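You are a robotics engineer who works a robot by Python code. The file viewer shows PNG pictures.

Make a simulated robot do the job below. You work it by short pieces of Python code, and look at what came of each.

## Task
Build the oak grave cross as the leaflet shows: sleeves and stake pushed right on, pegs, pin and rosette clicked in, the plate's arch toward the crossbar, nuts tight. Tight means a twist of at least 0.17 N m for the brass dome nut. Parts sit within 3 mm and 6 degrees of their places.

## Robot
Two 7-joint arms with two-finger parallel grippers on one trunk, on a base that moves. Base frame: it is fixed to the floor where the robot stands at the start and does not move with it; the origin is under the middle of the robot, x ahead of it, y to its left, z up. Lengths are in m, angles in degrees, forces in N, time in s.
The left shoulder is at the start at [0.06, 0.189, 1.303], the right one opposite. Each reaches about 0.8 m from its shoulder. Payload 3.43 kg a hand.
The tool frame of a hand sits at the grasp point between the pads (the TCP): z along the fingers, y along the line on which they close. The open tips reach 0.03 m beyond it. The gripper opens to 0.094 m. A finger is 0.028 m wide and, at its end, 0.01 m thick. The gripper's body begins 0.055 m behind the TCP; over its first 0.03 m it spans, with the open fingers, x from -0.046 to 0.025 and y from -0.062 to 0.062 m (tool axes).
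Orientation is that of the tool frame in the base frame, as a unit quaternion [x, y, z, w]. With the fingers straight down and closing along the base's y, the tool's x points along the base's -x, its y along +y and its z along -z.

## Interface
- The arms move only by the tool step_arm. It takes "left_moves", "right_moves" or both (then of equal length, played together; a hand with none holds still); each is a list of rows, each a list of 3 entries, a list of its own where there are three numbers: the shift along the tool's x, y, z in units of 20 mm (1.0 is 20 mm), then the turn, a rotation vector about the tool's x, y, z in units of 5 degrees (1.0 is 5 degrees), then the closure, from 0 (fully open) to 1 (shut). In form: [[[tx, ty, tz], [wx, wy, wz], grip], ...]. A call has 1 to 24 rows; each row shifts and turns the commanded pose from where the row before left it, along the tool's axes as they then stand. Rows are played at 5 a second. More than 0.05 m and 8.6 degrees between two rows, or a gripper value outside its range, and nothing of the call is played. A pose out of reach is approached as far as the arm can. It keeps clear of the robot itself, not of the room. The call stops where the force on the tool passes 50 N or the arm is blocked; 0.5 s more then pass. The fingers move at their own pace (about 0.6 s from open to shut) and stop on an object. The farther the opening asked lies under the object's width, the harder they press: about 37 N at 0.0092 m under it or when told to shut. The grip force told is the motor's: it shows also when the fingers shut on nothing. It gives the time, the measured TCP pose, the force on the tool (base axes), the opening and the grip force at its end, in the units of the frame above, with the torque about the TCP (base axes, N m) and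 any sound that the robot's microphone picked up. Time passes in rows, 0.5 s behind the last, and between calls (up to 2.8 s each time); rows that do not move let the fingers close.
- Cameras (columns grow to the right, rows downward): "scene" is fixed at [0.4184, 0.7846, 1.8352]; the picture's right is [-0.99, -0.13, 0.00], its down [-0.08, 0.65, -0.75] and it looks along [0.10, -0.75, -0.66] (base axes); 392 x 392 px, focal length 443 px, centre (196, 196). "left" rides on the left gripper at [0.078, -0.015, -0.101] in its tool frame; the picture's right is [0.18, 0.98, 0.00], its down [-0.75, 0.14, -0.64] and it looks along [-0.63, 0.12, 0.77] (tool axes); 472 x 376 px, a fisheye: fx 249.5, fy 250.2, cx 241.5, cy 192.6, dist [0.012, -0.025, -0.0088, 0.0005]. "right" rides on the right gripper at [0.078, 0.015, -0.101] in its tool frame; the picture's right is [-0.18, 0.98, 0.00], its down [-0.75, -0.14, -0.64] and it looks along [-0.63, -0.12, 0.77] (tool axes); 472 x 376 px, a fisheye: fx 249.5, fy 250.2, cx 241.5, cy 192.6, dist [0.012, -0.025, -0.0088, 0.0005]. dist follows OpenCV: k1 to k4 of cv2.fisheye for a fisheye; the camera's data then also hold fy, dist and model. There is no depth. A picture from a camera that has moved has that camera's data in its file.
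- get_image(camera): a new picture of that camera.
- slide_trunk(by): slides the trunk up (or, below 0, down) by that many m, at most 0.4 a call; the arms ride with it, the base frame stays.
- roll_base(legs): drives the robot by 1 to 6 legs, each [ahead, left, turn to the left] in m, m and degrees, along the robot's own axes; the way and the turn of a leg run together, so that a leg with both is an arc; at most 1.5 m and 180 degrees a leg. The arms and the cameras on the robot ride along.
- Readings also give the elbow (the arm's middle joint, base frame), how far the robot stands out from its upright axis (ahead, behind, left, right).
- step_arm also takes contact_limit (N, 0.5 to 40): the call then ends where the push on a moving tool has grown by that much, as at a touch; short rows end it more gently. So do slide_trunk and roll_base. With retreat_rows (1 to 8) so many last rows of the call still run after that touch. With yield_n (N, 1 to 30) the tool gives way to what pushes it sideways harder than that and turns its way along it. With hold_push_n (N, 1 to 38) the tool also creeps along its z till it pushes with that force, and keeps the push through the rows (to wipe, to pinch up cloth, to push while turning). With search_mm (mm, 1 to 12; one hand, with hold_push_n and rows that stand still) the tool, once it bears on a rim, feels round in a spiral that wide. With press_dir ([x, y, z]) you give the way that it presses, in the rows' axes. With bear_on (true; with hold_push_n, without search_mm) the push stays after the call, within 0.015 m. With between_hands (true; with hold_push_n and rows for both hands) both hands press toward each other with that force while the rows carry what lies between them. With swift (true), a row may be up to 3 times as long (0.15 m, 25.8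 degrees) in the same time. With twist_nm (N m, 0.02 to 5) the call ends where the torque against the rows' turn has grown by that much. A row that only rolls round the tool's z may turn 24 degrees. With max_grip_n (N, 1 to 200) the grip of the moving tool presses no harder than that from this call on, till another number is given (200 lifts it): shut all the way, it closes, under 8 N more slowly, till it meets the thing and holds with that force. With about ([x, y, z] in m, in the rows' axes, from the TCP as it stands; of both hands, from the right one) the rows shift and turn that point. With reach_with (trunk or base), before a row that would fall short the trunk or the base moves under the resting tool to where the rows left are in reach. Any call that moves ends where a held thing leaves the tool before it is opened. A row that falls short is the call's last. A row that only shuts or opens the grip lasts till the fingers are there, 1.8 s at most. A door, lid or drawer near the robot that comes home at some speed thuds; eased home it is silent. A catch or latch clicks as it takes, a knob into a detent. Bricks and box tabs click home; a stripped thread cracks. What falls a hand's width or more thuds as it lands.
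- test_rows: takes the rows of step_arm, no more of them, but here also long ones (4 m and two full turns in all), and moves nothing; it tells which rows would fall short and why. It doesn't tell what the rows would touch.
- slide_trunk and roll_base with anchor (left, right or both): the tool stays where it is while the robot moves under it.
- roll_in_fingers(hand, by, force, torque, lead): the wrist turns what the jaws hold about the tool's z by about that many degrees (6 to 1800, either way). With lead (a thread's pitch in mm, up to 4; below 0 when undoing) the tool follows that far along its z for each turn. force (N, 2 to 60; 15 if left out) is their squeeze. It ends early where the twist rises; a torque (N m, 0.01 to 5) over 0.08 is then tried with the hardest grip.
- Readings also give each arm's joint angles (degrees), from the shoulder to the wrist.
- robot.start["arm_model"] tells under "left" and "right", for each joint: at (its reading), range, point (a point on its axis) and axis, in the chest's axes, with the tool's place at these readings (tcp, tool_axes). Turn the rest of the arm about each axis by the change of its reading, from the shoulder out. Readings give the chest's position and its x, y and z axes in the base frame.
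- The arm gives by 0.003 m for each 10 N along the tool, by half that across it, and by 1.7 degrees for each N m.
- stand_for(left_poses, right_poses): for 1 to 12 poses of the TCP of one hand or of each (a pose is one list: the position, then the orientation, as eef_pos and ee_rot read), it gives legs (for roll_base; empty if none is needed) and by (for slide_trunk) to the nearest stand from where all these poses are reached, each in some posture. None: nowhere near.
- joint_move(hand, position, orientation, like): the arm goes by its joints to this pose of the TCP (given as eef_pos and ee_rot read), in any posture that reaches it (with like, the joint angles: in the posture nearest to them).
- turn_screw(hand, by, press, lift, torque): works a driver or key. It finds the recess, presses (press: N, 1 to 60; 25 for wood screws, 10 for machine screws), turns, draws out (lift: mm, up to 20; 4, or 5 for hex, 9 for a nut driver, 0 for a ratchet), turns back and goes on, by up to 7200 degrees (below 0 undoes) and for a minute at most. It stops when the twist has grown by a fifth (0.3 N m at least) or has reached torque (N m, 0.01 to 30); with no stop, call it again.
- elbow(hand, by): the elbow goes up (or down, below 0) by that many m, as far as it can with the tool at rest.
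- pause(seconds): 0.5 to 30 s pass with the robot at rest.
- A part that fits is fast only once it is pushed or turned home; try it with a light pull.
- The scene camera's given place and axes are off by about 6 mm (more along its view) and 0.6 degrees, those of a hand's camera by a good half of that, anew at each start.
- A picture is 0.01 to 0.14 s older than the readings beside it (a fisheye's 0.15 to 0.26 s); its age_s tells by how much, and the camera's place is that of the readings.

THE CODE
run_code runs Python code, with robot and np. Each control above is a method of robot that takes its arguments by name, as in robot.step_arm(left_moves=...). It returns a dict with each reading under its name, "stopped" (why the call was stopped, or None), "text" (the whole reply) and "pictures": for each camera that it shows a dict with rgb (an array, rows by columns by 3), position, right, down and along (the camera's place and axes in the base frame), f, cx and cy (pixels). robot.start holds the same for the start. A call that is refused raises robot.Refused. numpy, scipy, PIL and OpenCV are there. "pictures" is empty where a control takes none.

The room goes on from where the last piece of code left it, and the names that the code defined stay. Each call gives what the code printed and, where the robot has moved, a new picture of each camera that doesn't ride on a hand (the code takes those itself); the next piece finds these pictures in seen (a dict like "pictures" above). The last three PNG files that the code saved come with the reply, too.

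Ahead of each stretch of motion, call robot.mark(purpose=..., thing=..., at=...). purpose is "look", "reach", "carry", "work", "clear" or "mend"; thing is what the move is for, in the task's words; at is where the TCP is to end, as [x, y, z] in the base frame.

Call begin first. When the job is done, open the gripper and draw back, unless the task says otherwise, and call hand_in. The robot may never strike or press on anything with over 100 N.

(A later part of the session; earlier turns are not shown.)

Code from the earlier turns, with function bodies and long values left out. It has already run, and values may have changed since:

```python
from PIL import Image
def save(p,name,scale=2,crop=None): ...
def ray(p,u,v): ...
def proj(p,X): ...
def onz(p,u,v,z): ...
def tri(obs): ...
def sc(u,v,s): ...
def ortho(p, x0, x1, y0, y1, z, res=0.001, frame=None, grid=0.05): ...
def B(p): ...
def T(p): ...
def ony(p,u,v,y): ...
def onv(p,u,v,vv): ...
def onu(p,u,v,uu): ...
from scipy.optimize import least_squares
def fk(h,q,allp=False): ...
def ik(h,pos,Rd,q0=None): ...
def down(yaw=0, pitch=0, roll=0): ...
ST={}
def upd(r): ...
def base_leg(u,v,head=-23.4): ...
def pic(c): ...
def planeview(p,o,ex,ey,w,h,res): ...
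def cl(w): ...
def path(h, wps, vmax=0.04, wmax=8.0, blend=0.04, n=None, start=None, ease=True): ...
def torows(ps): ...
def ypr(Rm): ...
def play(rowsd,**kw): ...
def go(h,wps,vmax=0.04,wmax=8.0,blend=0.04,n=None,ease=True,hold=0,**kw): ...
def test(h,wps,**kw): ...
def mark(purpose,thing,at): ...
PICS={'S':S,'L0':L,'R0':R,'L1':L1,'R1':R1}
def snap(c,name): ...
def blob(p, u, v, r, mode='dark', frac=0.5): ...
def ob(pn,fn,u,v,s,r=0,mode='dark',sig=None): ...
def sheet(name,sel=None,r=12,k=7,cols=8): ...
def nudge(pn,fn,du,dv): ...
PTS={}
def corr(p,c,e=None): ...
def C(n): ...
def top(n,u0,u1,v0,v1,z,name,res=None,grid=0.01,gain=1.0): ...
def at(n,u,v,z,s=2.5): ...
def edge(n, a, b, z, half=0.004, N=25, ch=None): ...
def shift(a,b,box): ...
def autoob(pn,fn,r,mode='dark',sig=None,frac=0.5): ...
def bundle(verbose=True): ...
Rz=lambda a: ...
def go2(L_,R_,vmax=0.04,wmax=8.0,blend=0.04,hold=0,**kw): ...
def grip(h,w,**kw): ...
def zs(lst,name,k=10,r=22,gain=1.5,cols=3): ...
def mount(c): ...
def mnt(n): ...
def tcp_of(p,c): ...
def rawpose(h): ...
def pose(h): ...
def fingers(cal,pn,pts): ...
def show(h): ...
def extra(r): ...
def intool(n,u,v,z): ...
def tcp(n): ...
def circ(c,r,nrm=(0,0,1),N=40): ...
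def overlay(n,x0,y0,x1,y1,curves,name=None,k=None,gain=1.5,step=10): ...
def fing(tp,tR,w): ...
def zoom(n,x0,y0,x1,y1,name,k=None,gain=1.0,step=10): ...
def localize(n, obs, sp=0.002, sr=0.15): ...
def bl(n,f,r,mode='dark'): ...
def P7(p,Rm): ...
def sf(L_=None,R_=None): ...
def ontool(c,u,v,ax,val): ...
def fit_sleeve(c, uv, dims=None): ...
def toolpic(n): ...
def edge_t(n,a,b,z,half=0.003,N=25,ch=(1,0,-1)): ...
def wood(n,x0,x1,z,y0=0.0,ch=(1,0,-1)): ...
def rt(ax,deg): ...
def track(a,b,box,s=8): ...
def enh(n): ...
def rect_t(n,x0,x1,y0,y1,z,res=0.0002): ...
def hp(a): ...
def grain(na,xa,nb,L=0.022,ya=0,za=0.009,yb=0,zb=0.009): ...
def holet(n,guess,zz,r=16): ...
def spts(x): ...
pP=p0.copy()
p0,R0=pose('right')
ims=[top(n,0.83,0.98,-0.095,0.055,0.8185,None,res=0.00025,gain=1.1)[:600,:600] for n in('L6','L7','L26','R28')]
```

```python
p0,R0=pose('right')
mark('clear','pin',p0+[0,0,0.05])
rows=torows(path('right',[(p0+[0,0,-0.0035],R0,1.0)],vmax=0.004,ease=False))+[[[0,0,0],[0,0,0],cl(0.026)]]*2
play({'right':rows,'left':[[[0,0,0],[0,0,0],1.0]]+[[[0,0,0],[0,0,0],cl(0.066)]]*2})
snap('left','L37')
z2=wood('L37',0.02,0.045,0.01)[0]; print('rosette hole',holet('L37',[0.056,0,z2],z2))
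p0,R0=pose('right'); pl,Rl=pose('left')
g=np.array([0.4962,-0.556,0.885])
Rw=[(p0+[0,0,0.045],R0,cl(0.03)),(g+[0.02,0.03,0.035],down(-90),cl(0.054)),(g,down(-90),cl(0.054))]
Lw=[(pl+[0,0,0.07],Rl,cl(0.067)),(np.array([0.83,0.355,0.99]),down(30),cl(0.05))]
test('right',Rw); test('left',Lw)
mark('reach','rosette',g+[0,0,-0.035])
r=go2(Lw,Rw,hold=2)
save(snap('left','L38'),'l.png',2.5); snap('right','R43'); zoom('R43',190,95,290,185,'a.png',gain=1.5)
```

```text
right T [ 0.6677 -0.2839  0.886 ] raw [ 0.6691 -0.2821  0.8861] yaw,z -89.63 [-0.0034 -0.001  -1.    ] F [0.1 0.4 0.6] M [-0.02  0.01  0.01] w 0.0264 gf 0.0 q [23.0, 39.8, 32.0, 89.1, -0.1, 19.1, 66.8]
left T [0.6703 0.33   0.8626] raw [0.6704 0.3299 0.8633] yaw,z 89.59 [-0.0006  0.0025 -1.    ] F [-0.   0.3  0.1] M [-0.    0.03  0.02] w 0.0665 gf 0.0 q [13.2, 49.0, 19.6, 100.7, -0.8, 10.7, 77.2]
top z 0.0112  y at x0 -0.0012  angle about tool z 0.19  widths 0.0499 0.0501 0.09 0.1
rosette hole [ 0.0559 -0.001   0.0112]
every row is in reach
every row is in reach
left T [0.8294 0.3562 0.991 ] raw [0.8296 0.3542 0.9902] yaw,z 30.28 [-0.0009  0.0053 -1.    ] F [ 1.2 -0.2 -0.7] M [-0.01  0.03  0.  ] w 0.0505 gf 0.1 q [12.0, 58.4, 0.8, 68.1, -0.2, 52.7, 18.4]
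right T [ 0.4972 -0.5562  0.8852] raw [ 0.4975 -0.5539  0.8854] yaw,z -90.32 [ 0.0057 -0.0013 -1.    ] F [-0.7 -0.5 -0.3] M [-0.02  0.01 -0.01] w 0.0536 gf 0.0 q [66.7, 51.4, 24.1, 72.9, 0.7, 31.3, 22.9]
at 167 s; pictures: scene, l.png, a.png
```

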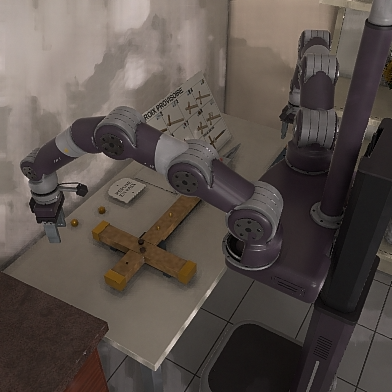

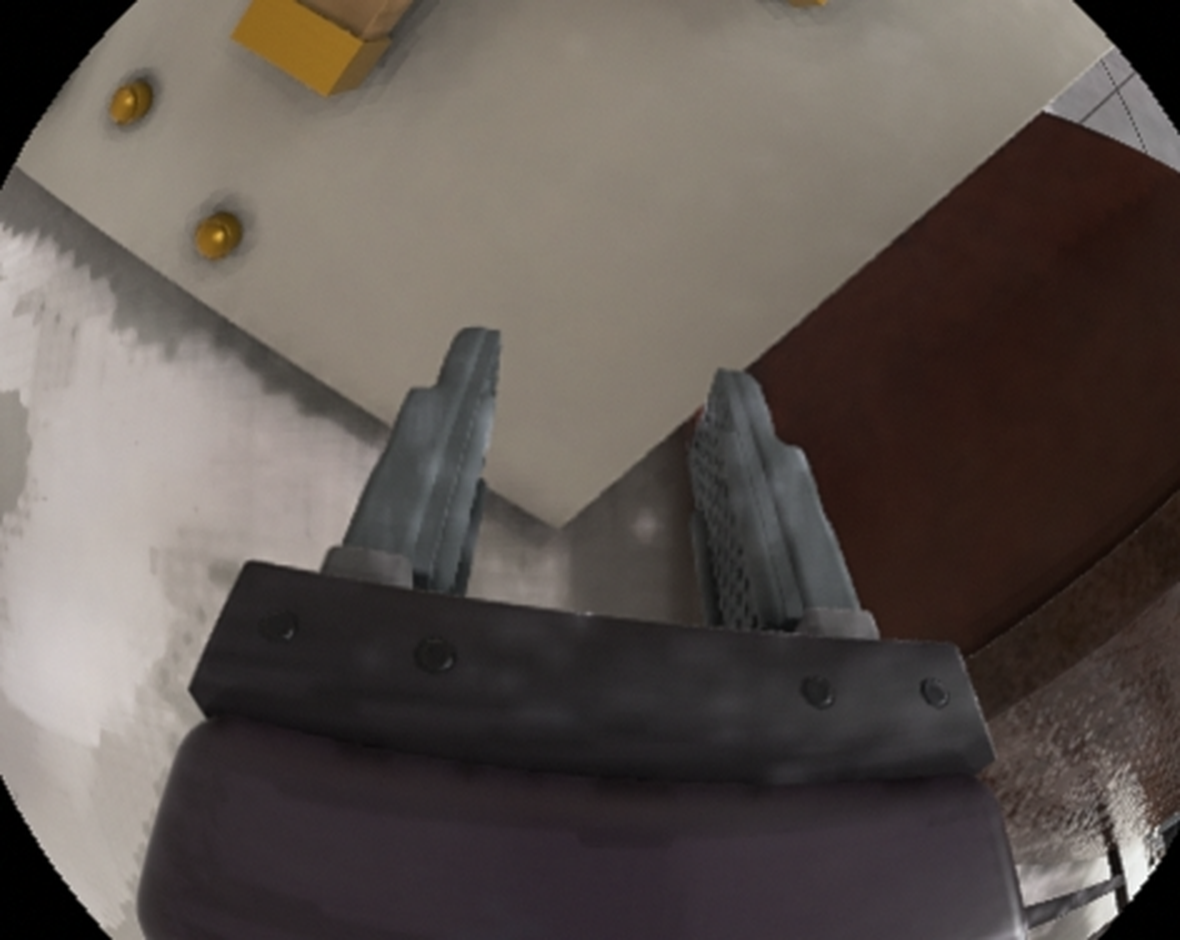

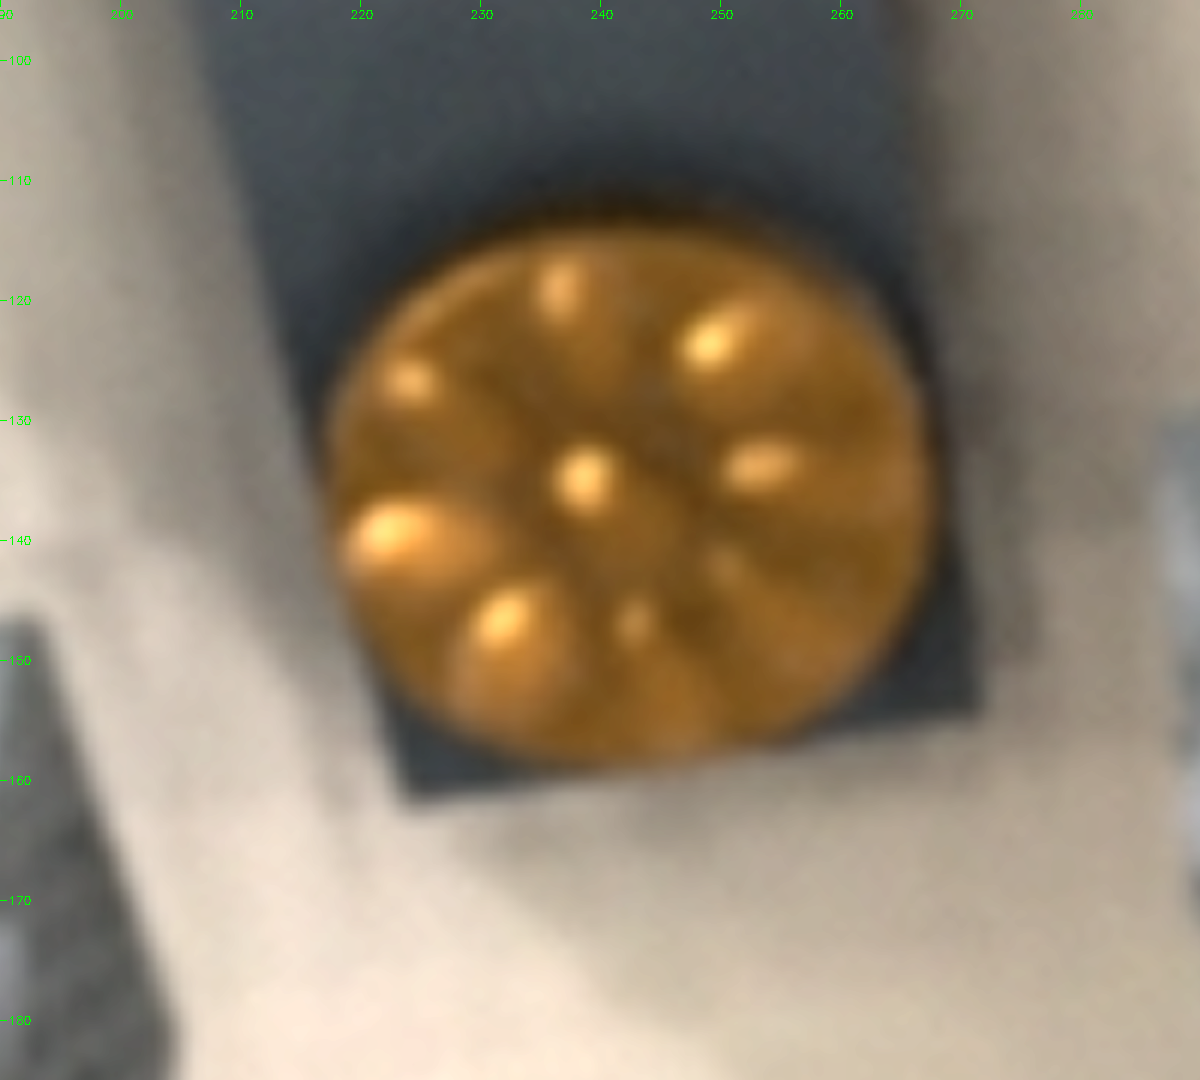

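```python
rim={'R43':[(216.8,134),(267.8,137),(242,114),(243,159.3),(224,120.5),(261,121),(261,152),(224,153)],
     'R37':[(232.7,190),(274,186),(252,172),(254.5,204),(238.5,176.5),(268,175.5),(269,197.5),(239,200)],
     'R14':[(79,177),(97,166),(119,191),(107,201.8),(86,194),(112,174.5)],
     'R3':[(37.8,180),(50,172.5),(68.8,196),(61,205),(44,196)]}
low={'R43':[(242,110.7)],'R37':[(252,168)],'R14':[(96,159),(112,166)],'R3':[(50,166),(66,176)]}
def f(x):
    out=[]
    for i,(n,pts) in enumerate(rim.items()):
        o=x[5+3*i:8+3*i]
        for u,v in pts: out.append((np.linalg.norm(at(n,u,v,x[2]+o[2],1)[:2]-x[:2]-o[:2])-x[3])/0.0005)
        for u,v in low[n]: out.append((np.linalg.norm(at(n,u,v,x[2]+o[2]-x[4],1)[:2]-x[:2]-o[:2])-x[3])/0.0005)
    return np.r_[out,x[5:]/0.0007]
s=least_squares(f,np.r_[0.496,-0.556,0.825,0.018,0.007,np.zeros(12)],x_scale=0.001); print(s.x[:5],np.round(s.x[5:]*1000,1),np.round(s.fun,1))
RO=s.x[:3]+s.x[5:8]; print(RO)
```

```text
[ 0.4968 -0.5565  0.8264  0.0182  0.0071] [ 0.  -1.4  0.4 -0.7  0.3 -0.2  1.2  1.   0.1 -0.5  0.2 -0.3] [-0.5 -0.2 -0.3 -0.2 -0.1 -0.  -0.1 -0.  -1.2  0.2  0.2 -0.1 -0.1  0.9
  1.2 -1.   0.3 -1.8 -1.5 -0.7  0.7 -0.2  1.6  0.9  0.7  0.  -1.6  0.6
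 -0.7  0.4  1.1  1.5 -0.   0.  -2.1  0.6 -1.   0.4 -0.3  1.7  1.4  0.1
 -0.8  0.2 -0.4]
[ 0.4968 -0.558   0.8268]
at 167 s; pictures: none, as the robot has not moved
```

```python
g=np.array([0.4968,-0.558,0.8522])
mark('reach','rosette',g)
go('right',[(g,down(-90),cl(0.05))],vmax=0.015)
grip('right',None)
snap('right','R44')
assert 0.032<ST['right_grip_width']<0.038
p0,R0=pose('right')
tgt=np.array([0.671,0.271,0.918])
wp=[(p0+[0,0,0.09],R0,1.0),(np.array([0.60,-0.15,0.96]),down(-45),1.0),(tgt+[-0.01,-0.04,0.03],down(-3),1.0),(tgt,down(0),1.0)]
test('right',wp)
zoom('R44',195,115,295,205,'a.png',gain=1.5)
```

```text
right T [ 0.4953 -0.558   0.8536] raw [ 0.4957 -0.5554  0.852 ] yaw,z -89.87 [-0.0056  0.0037 -1.    ] F [-1.   0.  -0.2] M [0.01 0.02 0.04] w 0.0507 gf 0.1 q [66.7, 57.1, 23.9, 68.9, -0.2, 30.3, 23.3]
right T [ 0.4967 -0.5571  0.8515] raw [ 0.4964 -0.5567  0.8523] yaw,z -89.88 [-0.0031  0.007  -1.    ] F [ 2.5  0.1 -0.3] M [ 0.04 -0.07  0.03] w 0.0345 gf 37.2 q [66.8, 57.3, 23.7, 68.7, -0.1, 30.6, 23.1]
every row is in reach
at 169 s; pictures: scene, a.png
```

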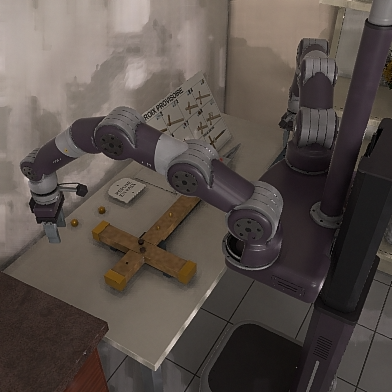

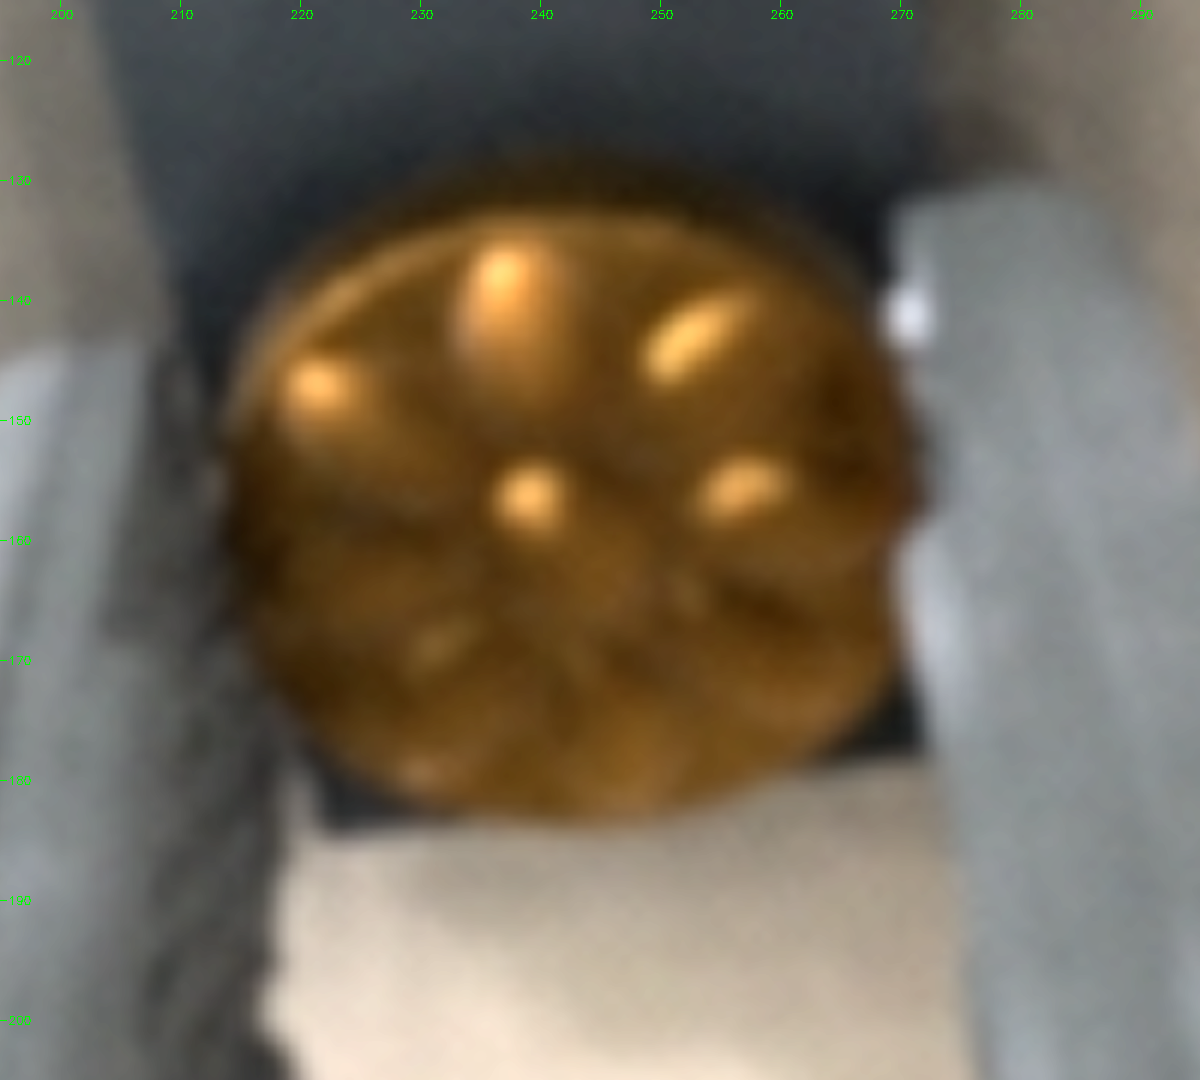

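```python
tgt=np.array([0.670,0.272,0.942])
wp=[(p0+[0,0,0.09],R0,1.0),(np.array([0.60,-0.15,0.96]),down(-45),1.0),(tgt,down(0),1.0)]
mark('carry','rosette',[0.670,0.274,0.884])
r=go('right',wp,hold=2)
save(snap('right','R45'),'r.png',2.5); zoom('R45',195,100,295,195,'a.png',gain=1.5)
print(track('R44','R45',(222,135,265,180)))
```

```text
right T [0.6695 0.2719 0.9372] raw [0.6691 0.2751 0.9384] yaw,z 0.06 [-0.0038 -0.0035 -1.    ] F [-0.  -0.2 -0.5] M [-0.    0.01 -0.01] w 0.0345 gf 37.2 q [-48.9, 62.0, 12.3, 53.5, 0.0, 52.4, 48.7]
(4.75, -1.75, 0.488)
at 176 s; pictures: scene, r.png, a.png
```

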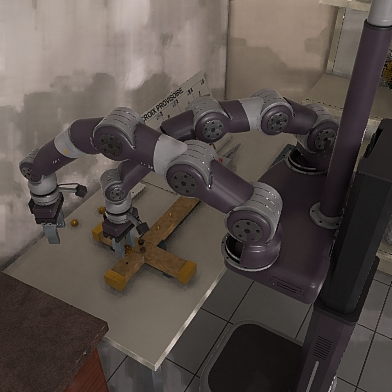

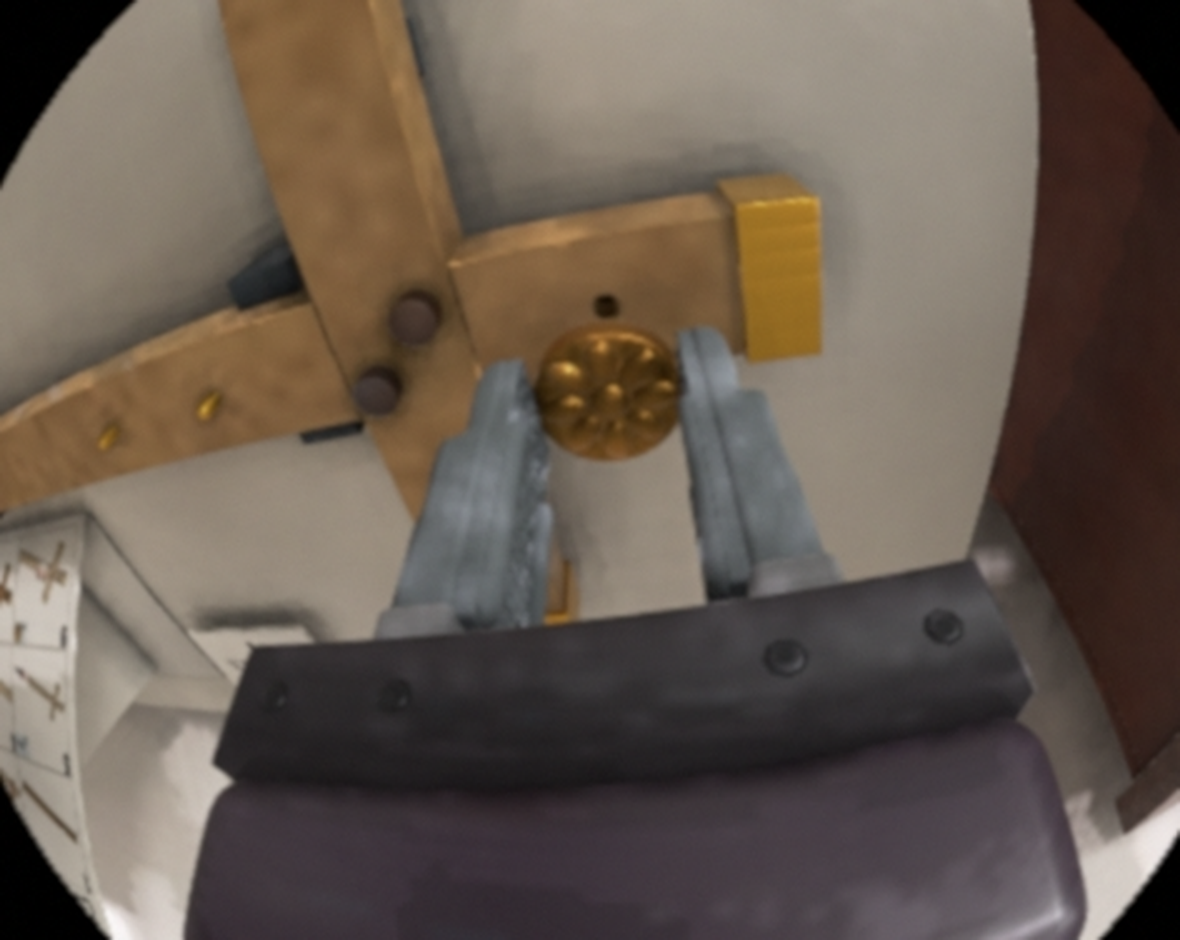

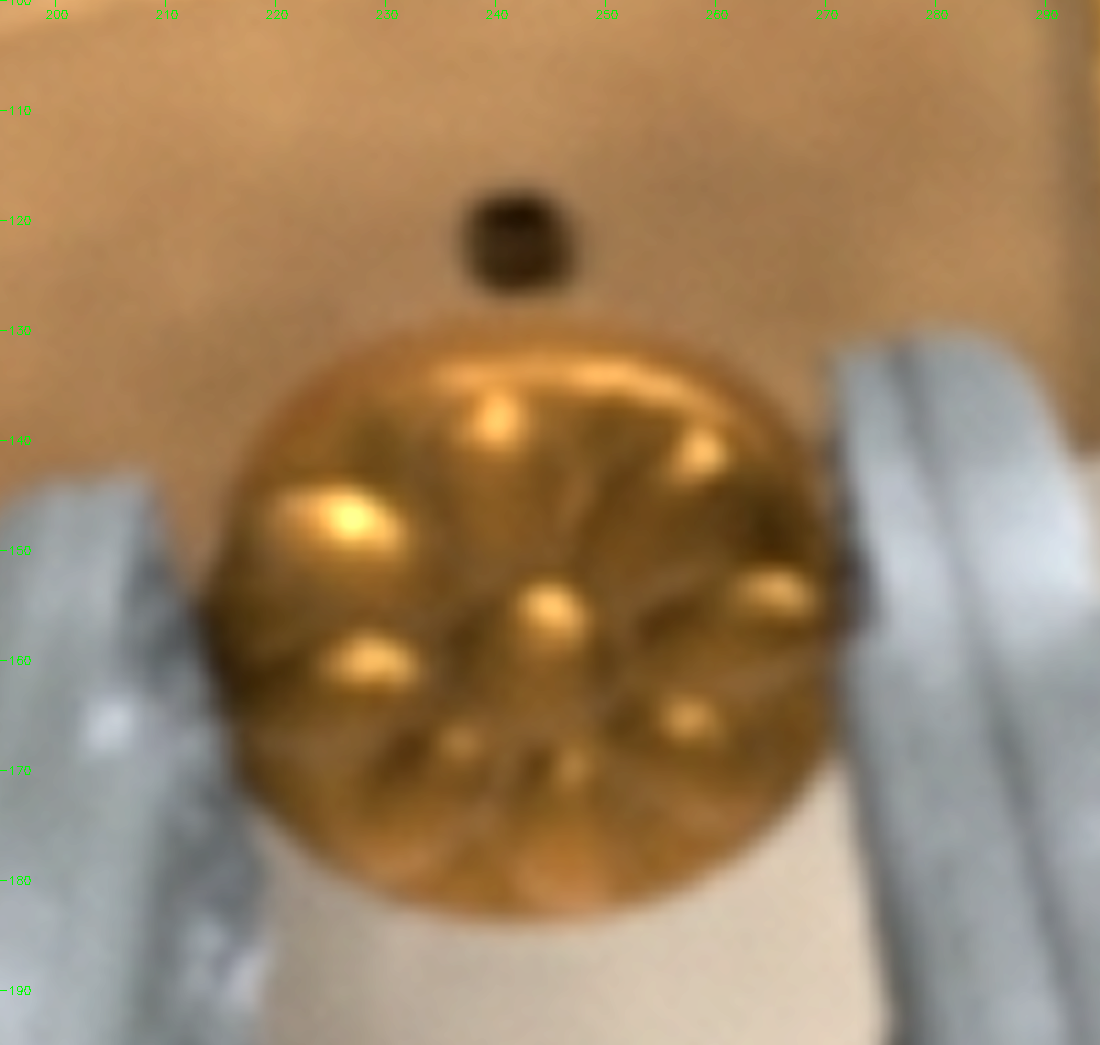

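```python
rimp=[(243.5,133),(243,183.8),(213.7,156),(271.5,157),(225,178),(262,177.5)]
for z in (0.024,0.0252,0.0265):
    s=least_squares(lambda x:[np.linalg.norm(intool('R45',u,v,z)[:2]-x[:2])-x[2] for u,v in rimp],[0,0,0.018]); print(z,s.x,np.round(s.fun*1000,1))
hu,hv=blob(PICS['R45'],242,122,7); print(hu,hv)
zoom('R45',130,105,190,175,'a.png',gain=1.5,step=5,k=12)
for z in (0.084,0.086,0.088,0.09):
    h=intool('R45',hu,hv,z); a=intool('R45',165.5,128.3,z-0.008); b=intool('R45',149.7,157.5,z-0.008)
    print(z,h,(a-h)[:2],(b-h)[:2])
print(PTS['cA']-PTS['ros'],PTS['cB']-PTS['ros'])
```

```text
0.024 [0.0016 0.0001 0.0172] [ 0.3  0.4 -0.2 -0.4 -0.3  0.1]
0.0252 [0.0008 0.     0.0174] [ 0.3  0.4 -0.2 -0.4 -0.3  0.1]
0.0265 [ 0.     -0.0001  0.0176] [ 0.4  0.4 -0.2 -0.4 -0.3  0.1]
242.1729598051157 122.18391076825912
0.084 [-0.0012 -0.0004  0.084 ] [ 0.0114 -0.0592] [-0.0113 -0.0827]
0.086 [-0.0021 -0.0006  0.086 ] [ 0.0115 -0.0598] [-0.0114 -0.0837]
0.088 [-0.0029 -0.0007  0.088 ] [ 0.0116 -0.0605] [-0.0116 -0.0846]
0.09 [-0.0038 -0.0009  0.09  ] [ 0.0117 -0.0612] [-0.0118 -0.0856]
[-0.0126 -0.0605  0.0001] [ 0.0111 -0.0847 -0.0002]
at 176 s; pictures: a.png
```

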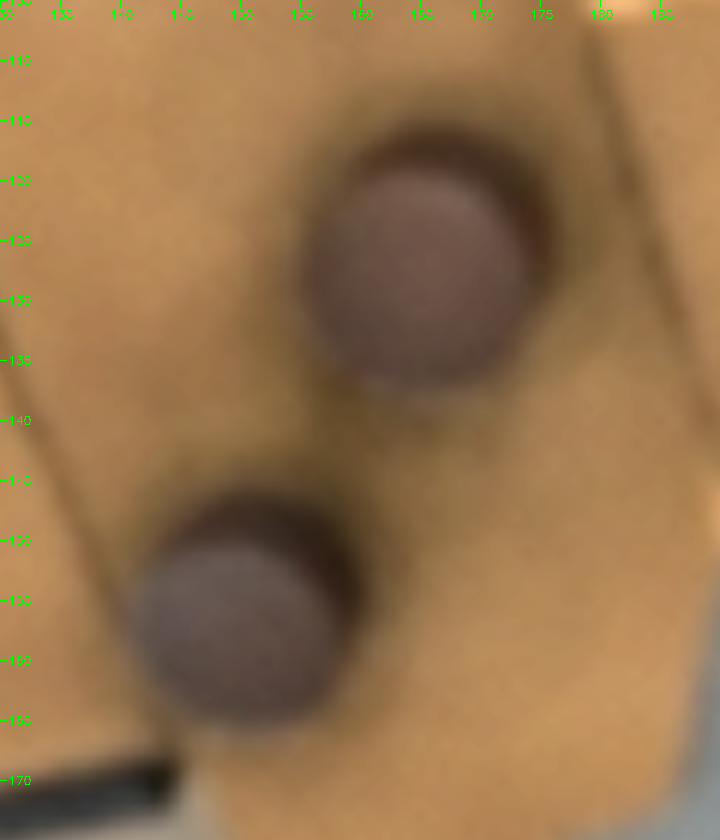

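```python
p0,R0=pose('right'); pP=p0.copy()
W=lambda z:p0+R0@np.array([-0.0028,-0.0006,z])
mark('work','rosette',W(0.0545))
r=go('right',[(W(0.02),R0,1.0),(W(0.0555),R0,1.0)],vmax=0.004,blend=0.001,ease=False,contact_limit=5)
print('down',pP[2]-pose('right')[0][2])
save(snap('right','R46'),'r.png',2.5); snap('scene','S6'); zoom('S6',100,230,150,285,'a.png',k=16,gain=1.6,step=5)
```

```text
>> stopped in row 14 (right hand): the force on the tool changed by as much as was asked; the commanded pose now lies on the row's line, as far along as the tool got | heard: snap / stopped in row 14 (right hand): the force on the tool changed by as much as was asked; the commanded pose now lies on the row's line, as far along as the tool got
right T [0.6709 0.2716 0.8867] raw [0.6715 0.2741 0.8873] yaw,z 0.07 [-0.0034 -0.002  -1.    ] F [-0.3 -1.  -2.5] M [ 0.07 -0.   -0.01] w 0.0345 gf 37.0 q [-48.6, 69.4, 12.3, 49.0, 0.1, 49.5, 48.4]
down 0.05049329302981753
at 180 s; pictures: scene, r.png, a.png
```

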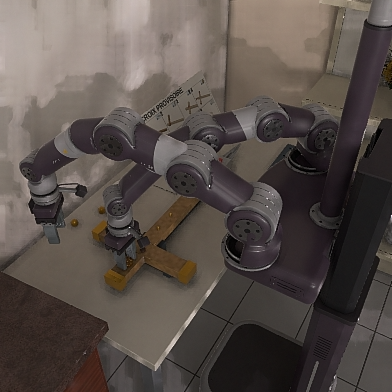

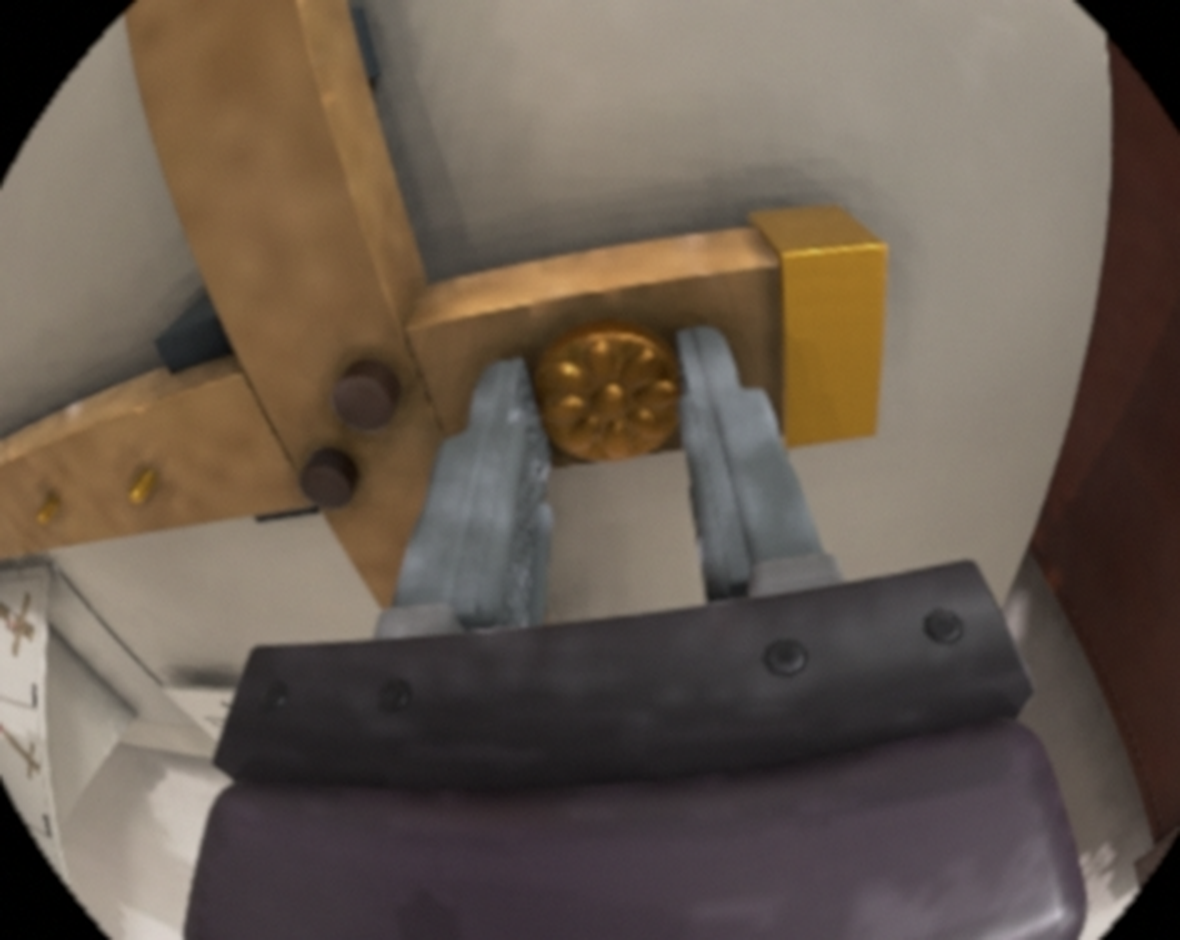

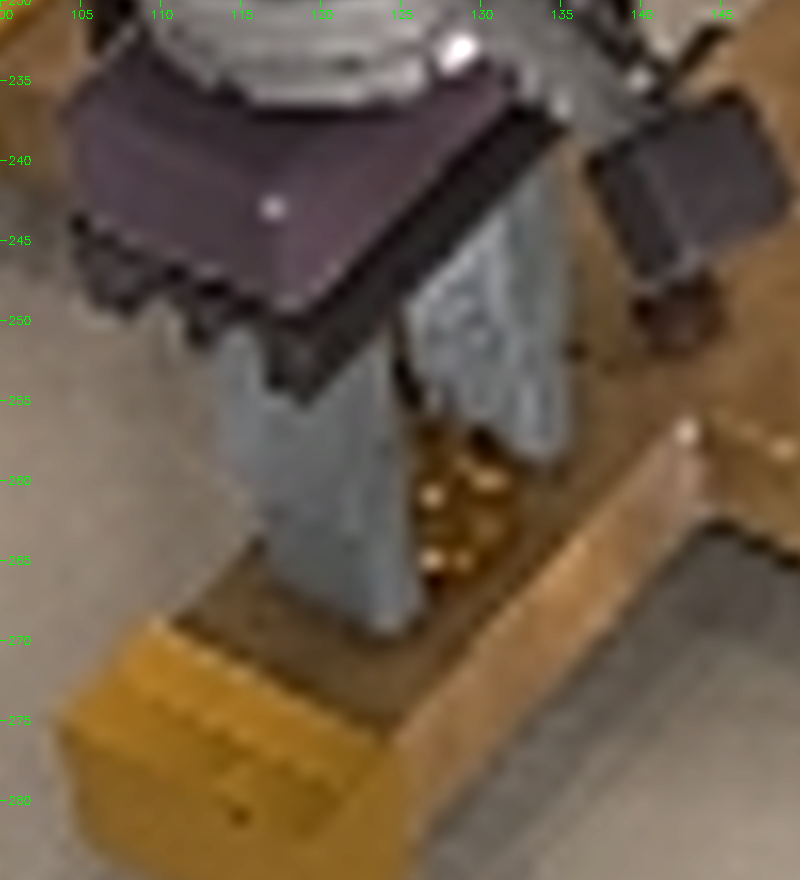

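```python
p0,R0=pose('right')
r=go('right',[(p0+[0,0,-0.012],R0,1.0)],vmax=0.003,ease=False,hold=1)
snap('right','R47')
F=T(ST['right_wrist_force'])[2]
p1,R1_=pose('right')
r=go('right',[(p1+[0,0,F/2100+0.0045],R1_,1.0)],vmax=0.004,ease=False,hold=2)
snap('right','R48'); print(T(ST['right_mean force']))
for a,b in(('R46','R47'),('R47','R48')):
    print(a,b,'sleeve',track(a,b,(298,78,360,182)),'pegs',track(a,b,(118,140,165,205)),'rosette',track(a,b,(222,135,265,180)),'plate',track(a,b,(55,262,92,285)))
```

```text
right T [0.6717 0.271  0.8859] raw [0.6719 0.2742 0.8871] yaw,z 0.03 [-0.002  -0.0019 -1.    ] F [-4.5 -3.4 21.2] M [-0.11  0.11 -0.04] w 0.0345 gf 36.9 q [-48.5, 70.4, 11.7, 48.0, 0.1, 50.1, 48.4]
right T [0.6716 0.2711 0.8861] raw [0.6717 0.2742 0.8872] yaw,z 0.04 [-0.0032 -0.0019 -1.    ] F [ 1.8  0.3 -7.8] M [ 0.16 -0.05 -0.06] w 0.0345 gf 36.8 q [-48.6, 69.0, 12.5, 49.4, 0.0, 49.1, 48.5]
[ 1.1978 -0.4514 -7.41  ]
R46 R47 sleeve (0.0, 0.25, 0.989) pegs (-0.25, -0.25, 0.996) rosette (0.0, 0.0, 0.953) plate (-0.25, -0.25, 0.997)
R47 R48 sleeve (0.0, 0.25, 0.99) pegs (0.0, 0.0, 0.997) rosette (0.0, 0.0, 0.974) plate (0.0, 0.0, 0.998)
at 182 s; pictures: scene
```

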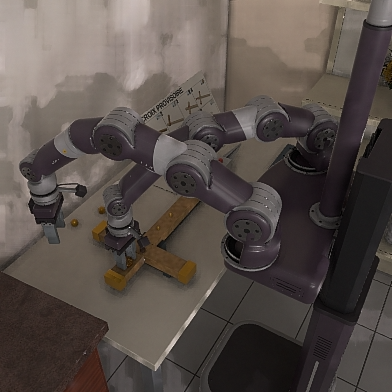

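```python
for nm,(u,v) in dict(railL=(247,562),railR=(953,645),railL2=(192,690),railR2=(995,760),housL=(212,718),housR=(985,780)).items():
    print(nm,ontool('left',*sc(u,v,2.5),2,-0.055),ontool('left',*sc(u,v,2.5),0,0.025))
for nm,(u,v) in dict(stepL=(412,389),carL=(332,548),carL2=(322,572),stepR=(803,448),carR=(872,612),tipL=(445,362)).items():
    print(nm,ontool('left',*sc(u,v,2.5),0,0.014))
def side(az,th):
    # fingers point along azimuth az (deg), th below level; camera (tool +x) on their right, tool +y down
    a,t=np.radians(az),np.radians(th)
    z=np.array([np.cos(a)*np.cos(t),np.sin(a)*np.cos(t),-np.sin(t)]); x=np.array([np.sin(a),-np.cos(a),0]); return np.array([x,np.cross(z,x),z]).T
print(side(-90,40),side(0,5))
pick=[([0.895,0.05,0.835],side(-90,40)),([0.895,0.055,0.865],side(-90,25))]
place=[([0.60,0.078,0.858],side(0,6)),([0.60,0.078,0.89],side(0,6))]
sf(pick); sf(place); sf(None,place); sf(pick+place)
sf(place,[([0.67,0.10,0.97],down(90))])
sf([([0.953,0.196,0.835],down(0)),([0.914,0.102,0.835],down(0)),([0.672,0.05,0.885],down(0))]+pick)
```

```text
railL [ 0.022  -0.0485 -0.055 ] [ 0.025  -0.0467 -0.0573]
railR [ 0.0218  0.049  -0.055 ] [ 0.025   0.0456 -0.0575]
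railL2 [-0.0193 -0.0719 -0.055 ] [ 0.025  -0.0464 -0.0754]
railR2 [-0.0217  0.0959 -0.055 ] [ 0.025   0.0457 -0.076 ]
housL [-0.0298 -0.0712 -0.055 ] [ 0.025  -0.043  -0.0779]
housR [-0.0335  0.1028 -0.055 ] [ 0.025   0.0428 -0.0786]
stepL [ 0.014  -0.0399 -0.0001]
carL [ 0.014  -0.0415 -0.0433]
carL2 [ 0.014  -0.0415 -0.0479]
stepR [0.014  0.0407 0.0009]
carR [ 0.014   0.0424 -0.0427]
tipL [ 0.014  -0.0358  0.0118]
[[-1.     -0.      0.    ]
 [-0.      0.6428 -0.766 ]
 [ 0.     -0.766  -0.6428]] [[ 0.     -0.0872  0.9962]
 [-1.     -0.      0.    ]
 [ 0.     -0.9962 -0.0872]]
legs: [[0.15, -0.075, 0.0], [0.0, 0.0, -15.0]]
by: 0.0
legs: [[0.075, -0.075, 0.0]]
by: 0.1
legs: [[-0.075, 0.0, 0.0]]
by: 0.0
legs: [[0.075, -0.075, 0.0], [0.0, 0.0, -15.0]]
by: 0.0
legs: [[0.075, -0.075, 0.0]]
by: 0.1
legs: [[0.075, -0.075, 0.0], [0.0, 0.0, -30.0]]
by: -0.1
at 182 s; pictures: scene
```

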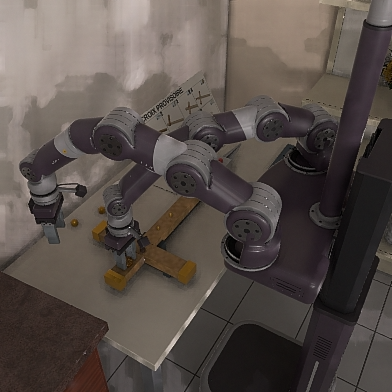

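```python
def ikb(h,p,Rm,base,drop,q0):
    q,e,a=ik(h,np.asarray(p)-[base[0],base[1],1.302-drop],Rm,q0)
    pts=fk(h,q,True)[2]+[base[0],base[1],1.302-drop]
    return q,e,a,pts
def chain(h,lst,q0):
    for nm,p,Rm,base,drop in lst:
        q0,e,a,pts=ikb(h,p,Rm,base,drop,q0); print(nm,np.round(q0),'err %.1f %.1f'%(e,a),'J3',np.round(pts[2],2),'elbow',np.round(pts[3],2),'wrist',np.round(pts[5],2))
    return q0
for q0 in ([0,50,20,70,120,-60,0],[0,50,20,70,-120,-60,0],[0,50,20,70,50,50,0],[0,50,20,70,-50,50,0]):
    print(q0)
    b1=(0.36,0.06); b2=(0.13,0.06)
    chain('left',[('pre',[0.895,0.09,0.90],side(-90,40),b1,0.1),('pick',[0.895,0.05,0.835],side(-90,40),b1,0.1),('lift',[0.895,0.055,0.87],side(-90,25),b1,0.1),('up',[0.895,0.06,0.94],side(-90,15),b1,0.1),
      ('t1',[0.65,0.08,0.94],side(-60,12),b2,0.1),('t2',[0.62,0.08,0.93],side(-30,8),b2,0.1),('over',[0.60,0.078,0.89],side(0,5),b2,0.1),('place',[0.60,0.078,0.858],side(0,5),b2,0.1)],q0)
```

```text
[0, 50, 20, 70, 120, -60, 0]
pre [ -0.  81. -12.  83.  69.  55. -55.] err 0.2 0.2 J3 [0.58 0.25 1.23] elbow [0.74 0.25 1.25] wrist [0.89 0.25 1.03]
pick [ -5.  92. -12.  72.  73.  53. -54.] err 0.0 0.0 J3 [0.58 0.24 1.2 ] elbow [0.74 0.22 1.19] wrist [0.9  0.21 0.97]
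lift [ -4.  87. -12.  83.  84.  55. -65.] err 6.1 10.4 J3 [0.58 0.24 1.21] elbow [0.74 0.23 1.22] wrist [0.87 0.22 0.98]
up [ -4.  75. -12.  95.  88.  55. -67.] err 10.8 19.6 J3 [0.57 0.24 1.24] elbow [0.73 0.23 1.29] wrist [0.86 0.22 1.05]
t1 [ -2.  31.  95.  22. 111.  55. -59.] err 10.4 7.9 J3 [0.27 0.25 1.34] elbow [0.38 0.24 1.22] wrist [0.55 0.23 1.01]
t2 [-16.  20.  95.  49. 163.  55. -85.] err 19.8 11.2 J3 [0.24 0.24 1.35] elbow [0.37 0.2  1.25] wrist [0.47 0.17 1.  ]
over [-12.  29.  95.  43. 164.  55. -80.] err 47.0 30.7 J3 [0.26 0.23 1.34] elbow [0.37 0.21 1.22] wrist [0.47 0.19 0.97]
place [-13.  43.  95.  28. 164.  55. -80.] err 50.8 30.2 J3 [0.29 0.23 1.32] elbow [0.37 0.21 1.18] wrist [0.47 0.19 0.93]
[0, 50, 20, 70, -120, -60, 0]
pre [  -0.   70.   11.   70. -112.  -56.  127.] err 0.0 0.0 J3 [0.57 0.25 1.26] elbow [0.73 0.25 1.25] wrist [0.89 0.25 1.03]
pick [  -5.   82.    9.   59. -108.  -53.  127.] err 0.0 0.0 J3 [0.58 0.24 1.22] elbow [0.73 0.22 1.19] wrist [0.89 0.21 0.97]
lift [  -1.   84.    9.   58. -102.  -68.  122.] err 0.0 0.0 J3 [0.58 0.25 1.22] elbow [0.73 0.24 1.18] wrist [0.89 0.24 0.96]
up [  1.  76.  11.  64. -98. -77. 120.] err 0.0 0.0 J3 [0.57 0.25 1.24] elbow [0.73 0.26 1.21] wrist [0.89 0.26 0.99]
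t1 [  0.  62.  25.  87. -62. -75.  95.] err 0.0 0.0 J3 [0.33 0.25 1.28] elbow [0.49 0.25 1.25] wrist [0.55 0.25 0.98]
t2 [-15.  60.  36.  97. -15. -95.  87.] err 0.0 0.0 J3 [0.32 0.22 1.28] elbow [0.47 0.17 1.23] wrist [0.44 0.18 0.96]
over [-40.  70.  36.  86.  40. -94.  98.] err 0.0 0.0 J3 [0.3  0.16 1.26] elbow [0.41 0.06 1.18] wrist [0.4  0.08 0.91]
place [-40.  77.  34.  80.  40. -94.  97.] err 0.0 0.0 J3 [0.31 0.15 1.24] elbow [0.41 0.07 1.15] wrist [0.4  0.08 0.88]
[0, 50, 20, 70, 50, 50, 0]
pre [ -0.  81. -12.  83.  69.  55. -55.] err 0.2 0.2 J3 [0.58 0.25 1.23] elbow [0.74 0.25 1.25] wrist [0.89 0.25 1.03]
pick [ -5.  92. -12.  72.  73.  53. -54.] err 0.0 0.0 J3 [0.58 0.24 1.2 ] elbow [0.74 0.22 1.19] wrist [0.9  0.21 0.97]
lift [ -4.  87. -12.  83.  84.  55. -65.] err 6.1 10.4 J3 [0.58 0.24 1.21] elbow [0.74 0.23 1.22] wrist [0.87 0.22 0.98]
up [ -4.  75. -12.  95.  88.  55. -67.] err 10.8 19.6 J3 [0.57 0.24 1.24] elbow [0.73 0.23 1.29] wrist [0.86 0.22 1.05]
t1 [ -2.  31.  95.  22. 111.  55. -59.] err 10.4 7.9 J3 [0.27 0.25 1.34] elbow [0.38 0.24 1.22] wrist [0.55 0.23 1.01]
t2 [-16.  20.  95.  49. 163.  55. -85.] err 19.8 11.2 J3 [0.24 0.24 1.35] elbow [0.37 0.2  1.25] wrist [0.47 0.17 1.  ]
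over [-12.  29.  95.  43. 164.  55. -80.] err 47.0 30.7 J3 [0.26 0.23 1.34] elbow [0.37 0.21 1.22] wrist [0.47 0.19 0.97]
place [-13.  43.  95.  28. 164.  55. -80.] err 50.8 30.2 J3 [0.29 0.23 1.32] elbow [0.37 0.21 1.18] wrist [0.47 0.19 0.93]
[0, 50, 20, 70, -50, 50, 0]
pre [ -0.  81. -12.  83.  69.  55. -55.] err 0.2 0.2 J3 [0.58 0.25 1.23] elbow [0.74 0.25 1.25] wrist [0.89 0.25 1.03]
pick [ -5.  92. -12.  72.  73.  53. -54.] err 0.0 0.0 J3 [0.58 0.24 1.2 ] elbow [0.74 0.22 1.19] wrist [0.9  0.21 0.97]
lift [ -4.  87. -12.  83.  84.  55. -65.] err 6.1 10.4 J3 [0.58 0.24 1.21] elbow [0.74 0.23 1.22] wrist [0.87 0.22 0.98]
up [ -4.  75. -12.  95.  88.  55. -67.] err 10.8 19.6 J3 [0.57 0.24 1.24] elbow [0.73 0.23 1.29] wrist [0.86 0.22 1.05]
t1 [ -2.  31.  95.  22. 111.  55. -59.] err 10.4 7.9 J3 [0.27 0.25 1.34] elbow [0.38 0.24 1.22] wrist [0.55 0.23 1.01]
t2 [-16.  20.  95.  49. 163.  55. -85.] err 19.8 11.2 J3 [0.24 0.24 1.35] elbow [0.37 0.2  1.25] wrist [0.47 0.17 1.  ]
over [-12.  29.  95.  43. 164.  55. -80.] err 47.0 30.7 J3 [0.26 0.23 1.34] elbow [0.37 0.21 1.22] wrist [0.47 0.19 0.97]
place [-13.  43.  95.  28. 164.  55. -80.] err 50.8 30.2 J3 [0.29 0.23 1.32] elbow [0.37 0.21 1.18] wrist [0.47 0.19 0.93]
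at 182 s; pictures: none, as the robot has not moved
```

```python
p0,R0=pose('right')
mark('clear','rosette',p0+[0,0,0.05])
rows=torows(path('right',[(p0+[0,0,-0.003],R0,1.0)],vmax=0.004,ease=False))+[[[0,0,0],[0,0,0],cl(0.043)]]*2
play({'right':rows})
snap('right','R49')
p0,R0=pose('right')
tgt=np.array([0.60,0.0,0.99])
Rw=[(p0+[0,0,0.05],R0,cl(0.043)),(tgt,down(90),1.0)]
mark('clear','rosette',tgt)
r=go('right',Rw,hold=2)
save(snap('right','R50'),'r.png',2.5)
qn=np.array(ST['left_joint angles'])
qt,e,a,pts=ikb('left',[0.72,0.10,0.97],side(-90,40),(0.25,0.06),0.1,[0,60,20,80,-100,-50,120]); print(np.round(qt),e,a)
for t in np.linspace(0,1,9):
    p,Rm,pts=fk('left',qn+(qt-qn)*t,True); o=np.array([0.25,0.06,1.202])
    print(round(t,2),'tip',np.round(p+Rm[:,2]*0.03+o,2),'cam',np.round(p+Rm@[0.1,0,-0.1]+o,2),'wrist',np.round(pts[5]+o,2))
```

```text
>> None | heard: pop
right T [0.6716 0.2714 0.8865] raw [0.6715 0.274  0.8877] yaw,z 0.18 [-0.0039 -0.0032 -1.    ] F [ 0.5 -0.6  0.4] M [-0.03 -0.01  0.01] w 0.0428 gf 0.0 q [-48.6, 69.4, 12.2, 48.9, -0.1, 49.7, 48.6]
right T [0.6003 0.0013 0.9908] raw [0.5997 0.0023 0.9905] yaw,z 89.96 [ 0.0013  0.0023 -1.    ] F [ 0.2 -0.5 -0.6] M [-0.03 -0.03  0.02] w 0.0001 gf 28.4 q [-25.1, 12.9, 35.2, 109.2, 0.0, 22.4, -64.9]
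[   1.   47.   20.   90. -108.  -54.  118.] 0.00011780852439412455 1.4863251692161152e-05
0.0 tip [0.82 0.36 0.96] cam [0.74 0.31 1.09] wrist [0.82 0.36 1.2 ]
0.12 tip [0.85 0.39 0.96] cam [0.75 0.31 1.06] wrist [0.81 0.35 1.19]
0.25 tip [0.88 0.39 0.96] cam [0.76 0.31 1.03] wrist [0.81 0.33 1.17]
0.38 tip [0.91 0.37 0.96] cam [0.77 0.3  1.02] wrist [0.79 0.32 1.16]
0.5 tip [0.93 0.32 0.96] cam [0.77 0.28 1.  ] wrist [0.78 0.3  1.14]
0.62 tip [0.92 0.25 0.95] cam [0.76 0.24 1.  ] wrist [0.77 0.29 1.13]
0.75 tip [0.88 0.18 0.95] cam [0.72 0.21 1.  ] wrist [0.75 0.28 1.12]
0.88 tip [0.81 0.12 0.94] cam [0.67 0.19 1.01] wrist [0.74 0.27 1.11]
1.0 tip [0.72 0.08 0.95] cam [0.62 0.18 1.03] wrist [0.72 0.26 1.1 ]
at 187 s; pictures: scene, r.png
```

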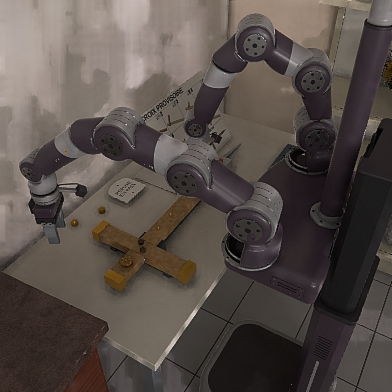

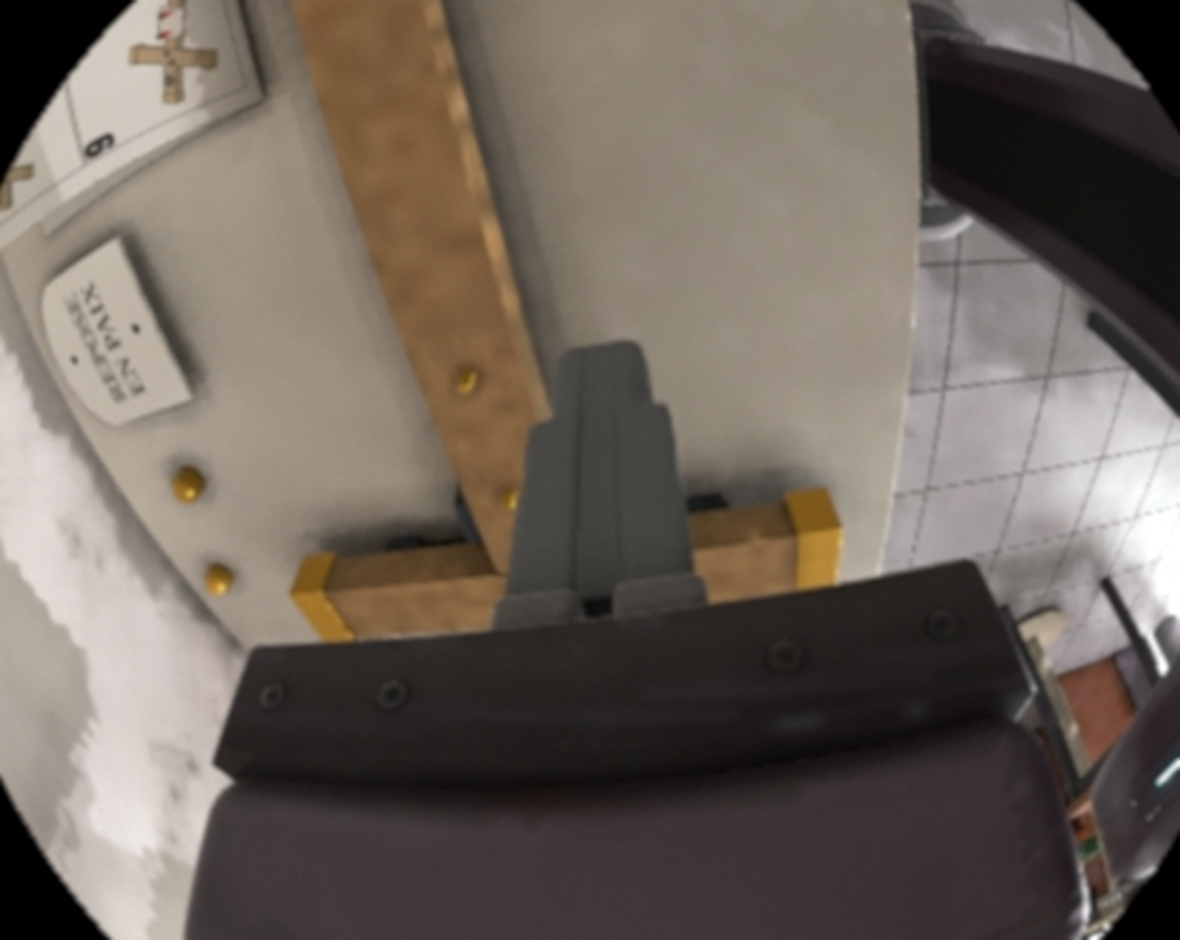

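```python
print([k for k in PICS.keys()][-20:])
from PIL import Image
im=np.concatenate([PICS[k]['rgb'] for k in ['R48','R49','R50']],axis=1)
Image.fromarray(im).save('cmp.png')
```

```text
['L36', 'R36', 'R37', 'R38', 'R39', 'S5', 'R40', 'R41', 'R42', 'L37', 'L38', 'R43', 'R44', 'R45', 'R46', 'S6', 'R47', 'R48', 'R49', 'R50']
at 187 s; pictures: cmp.png
```

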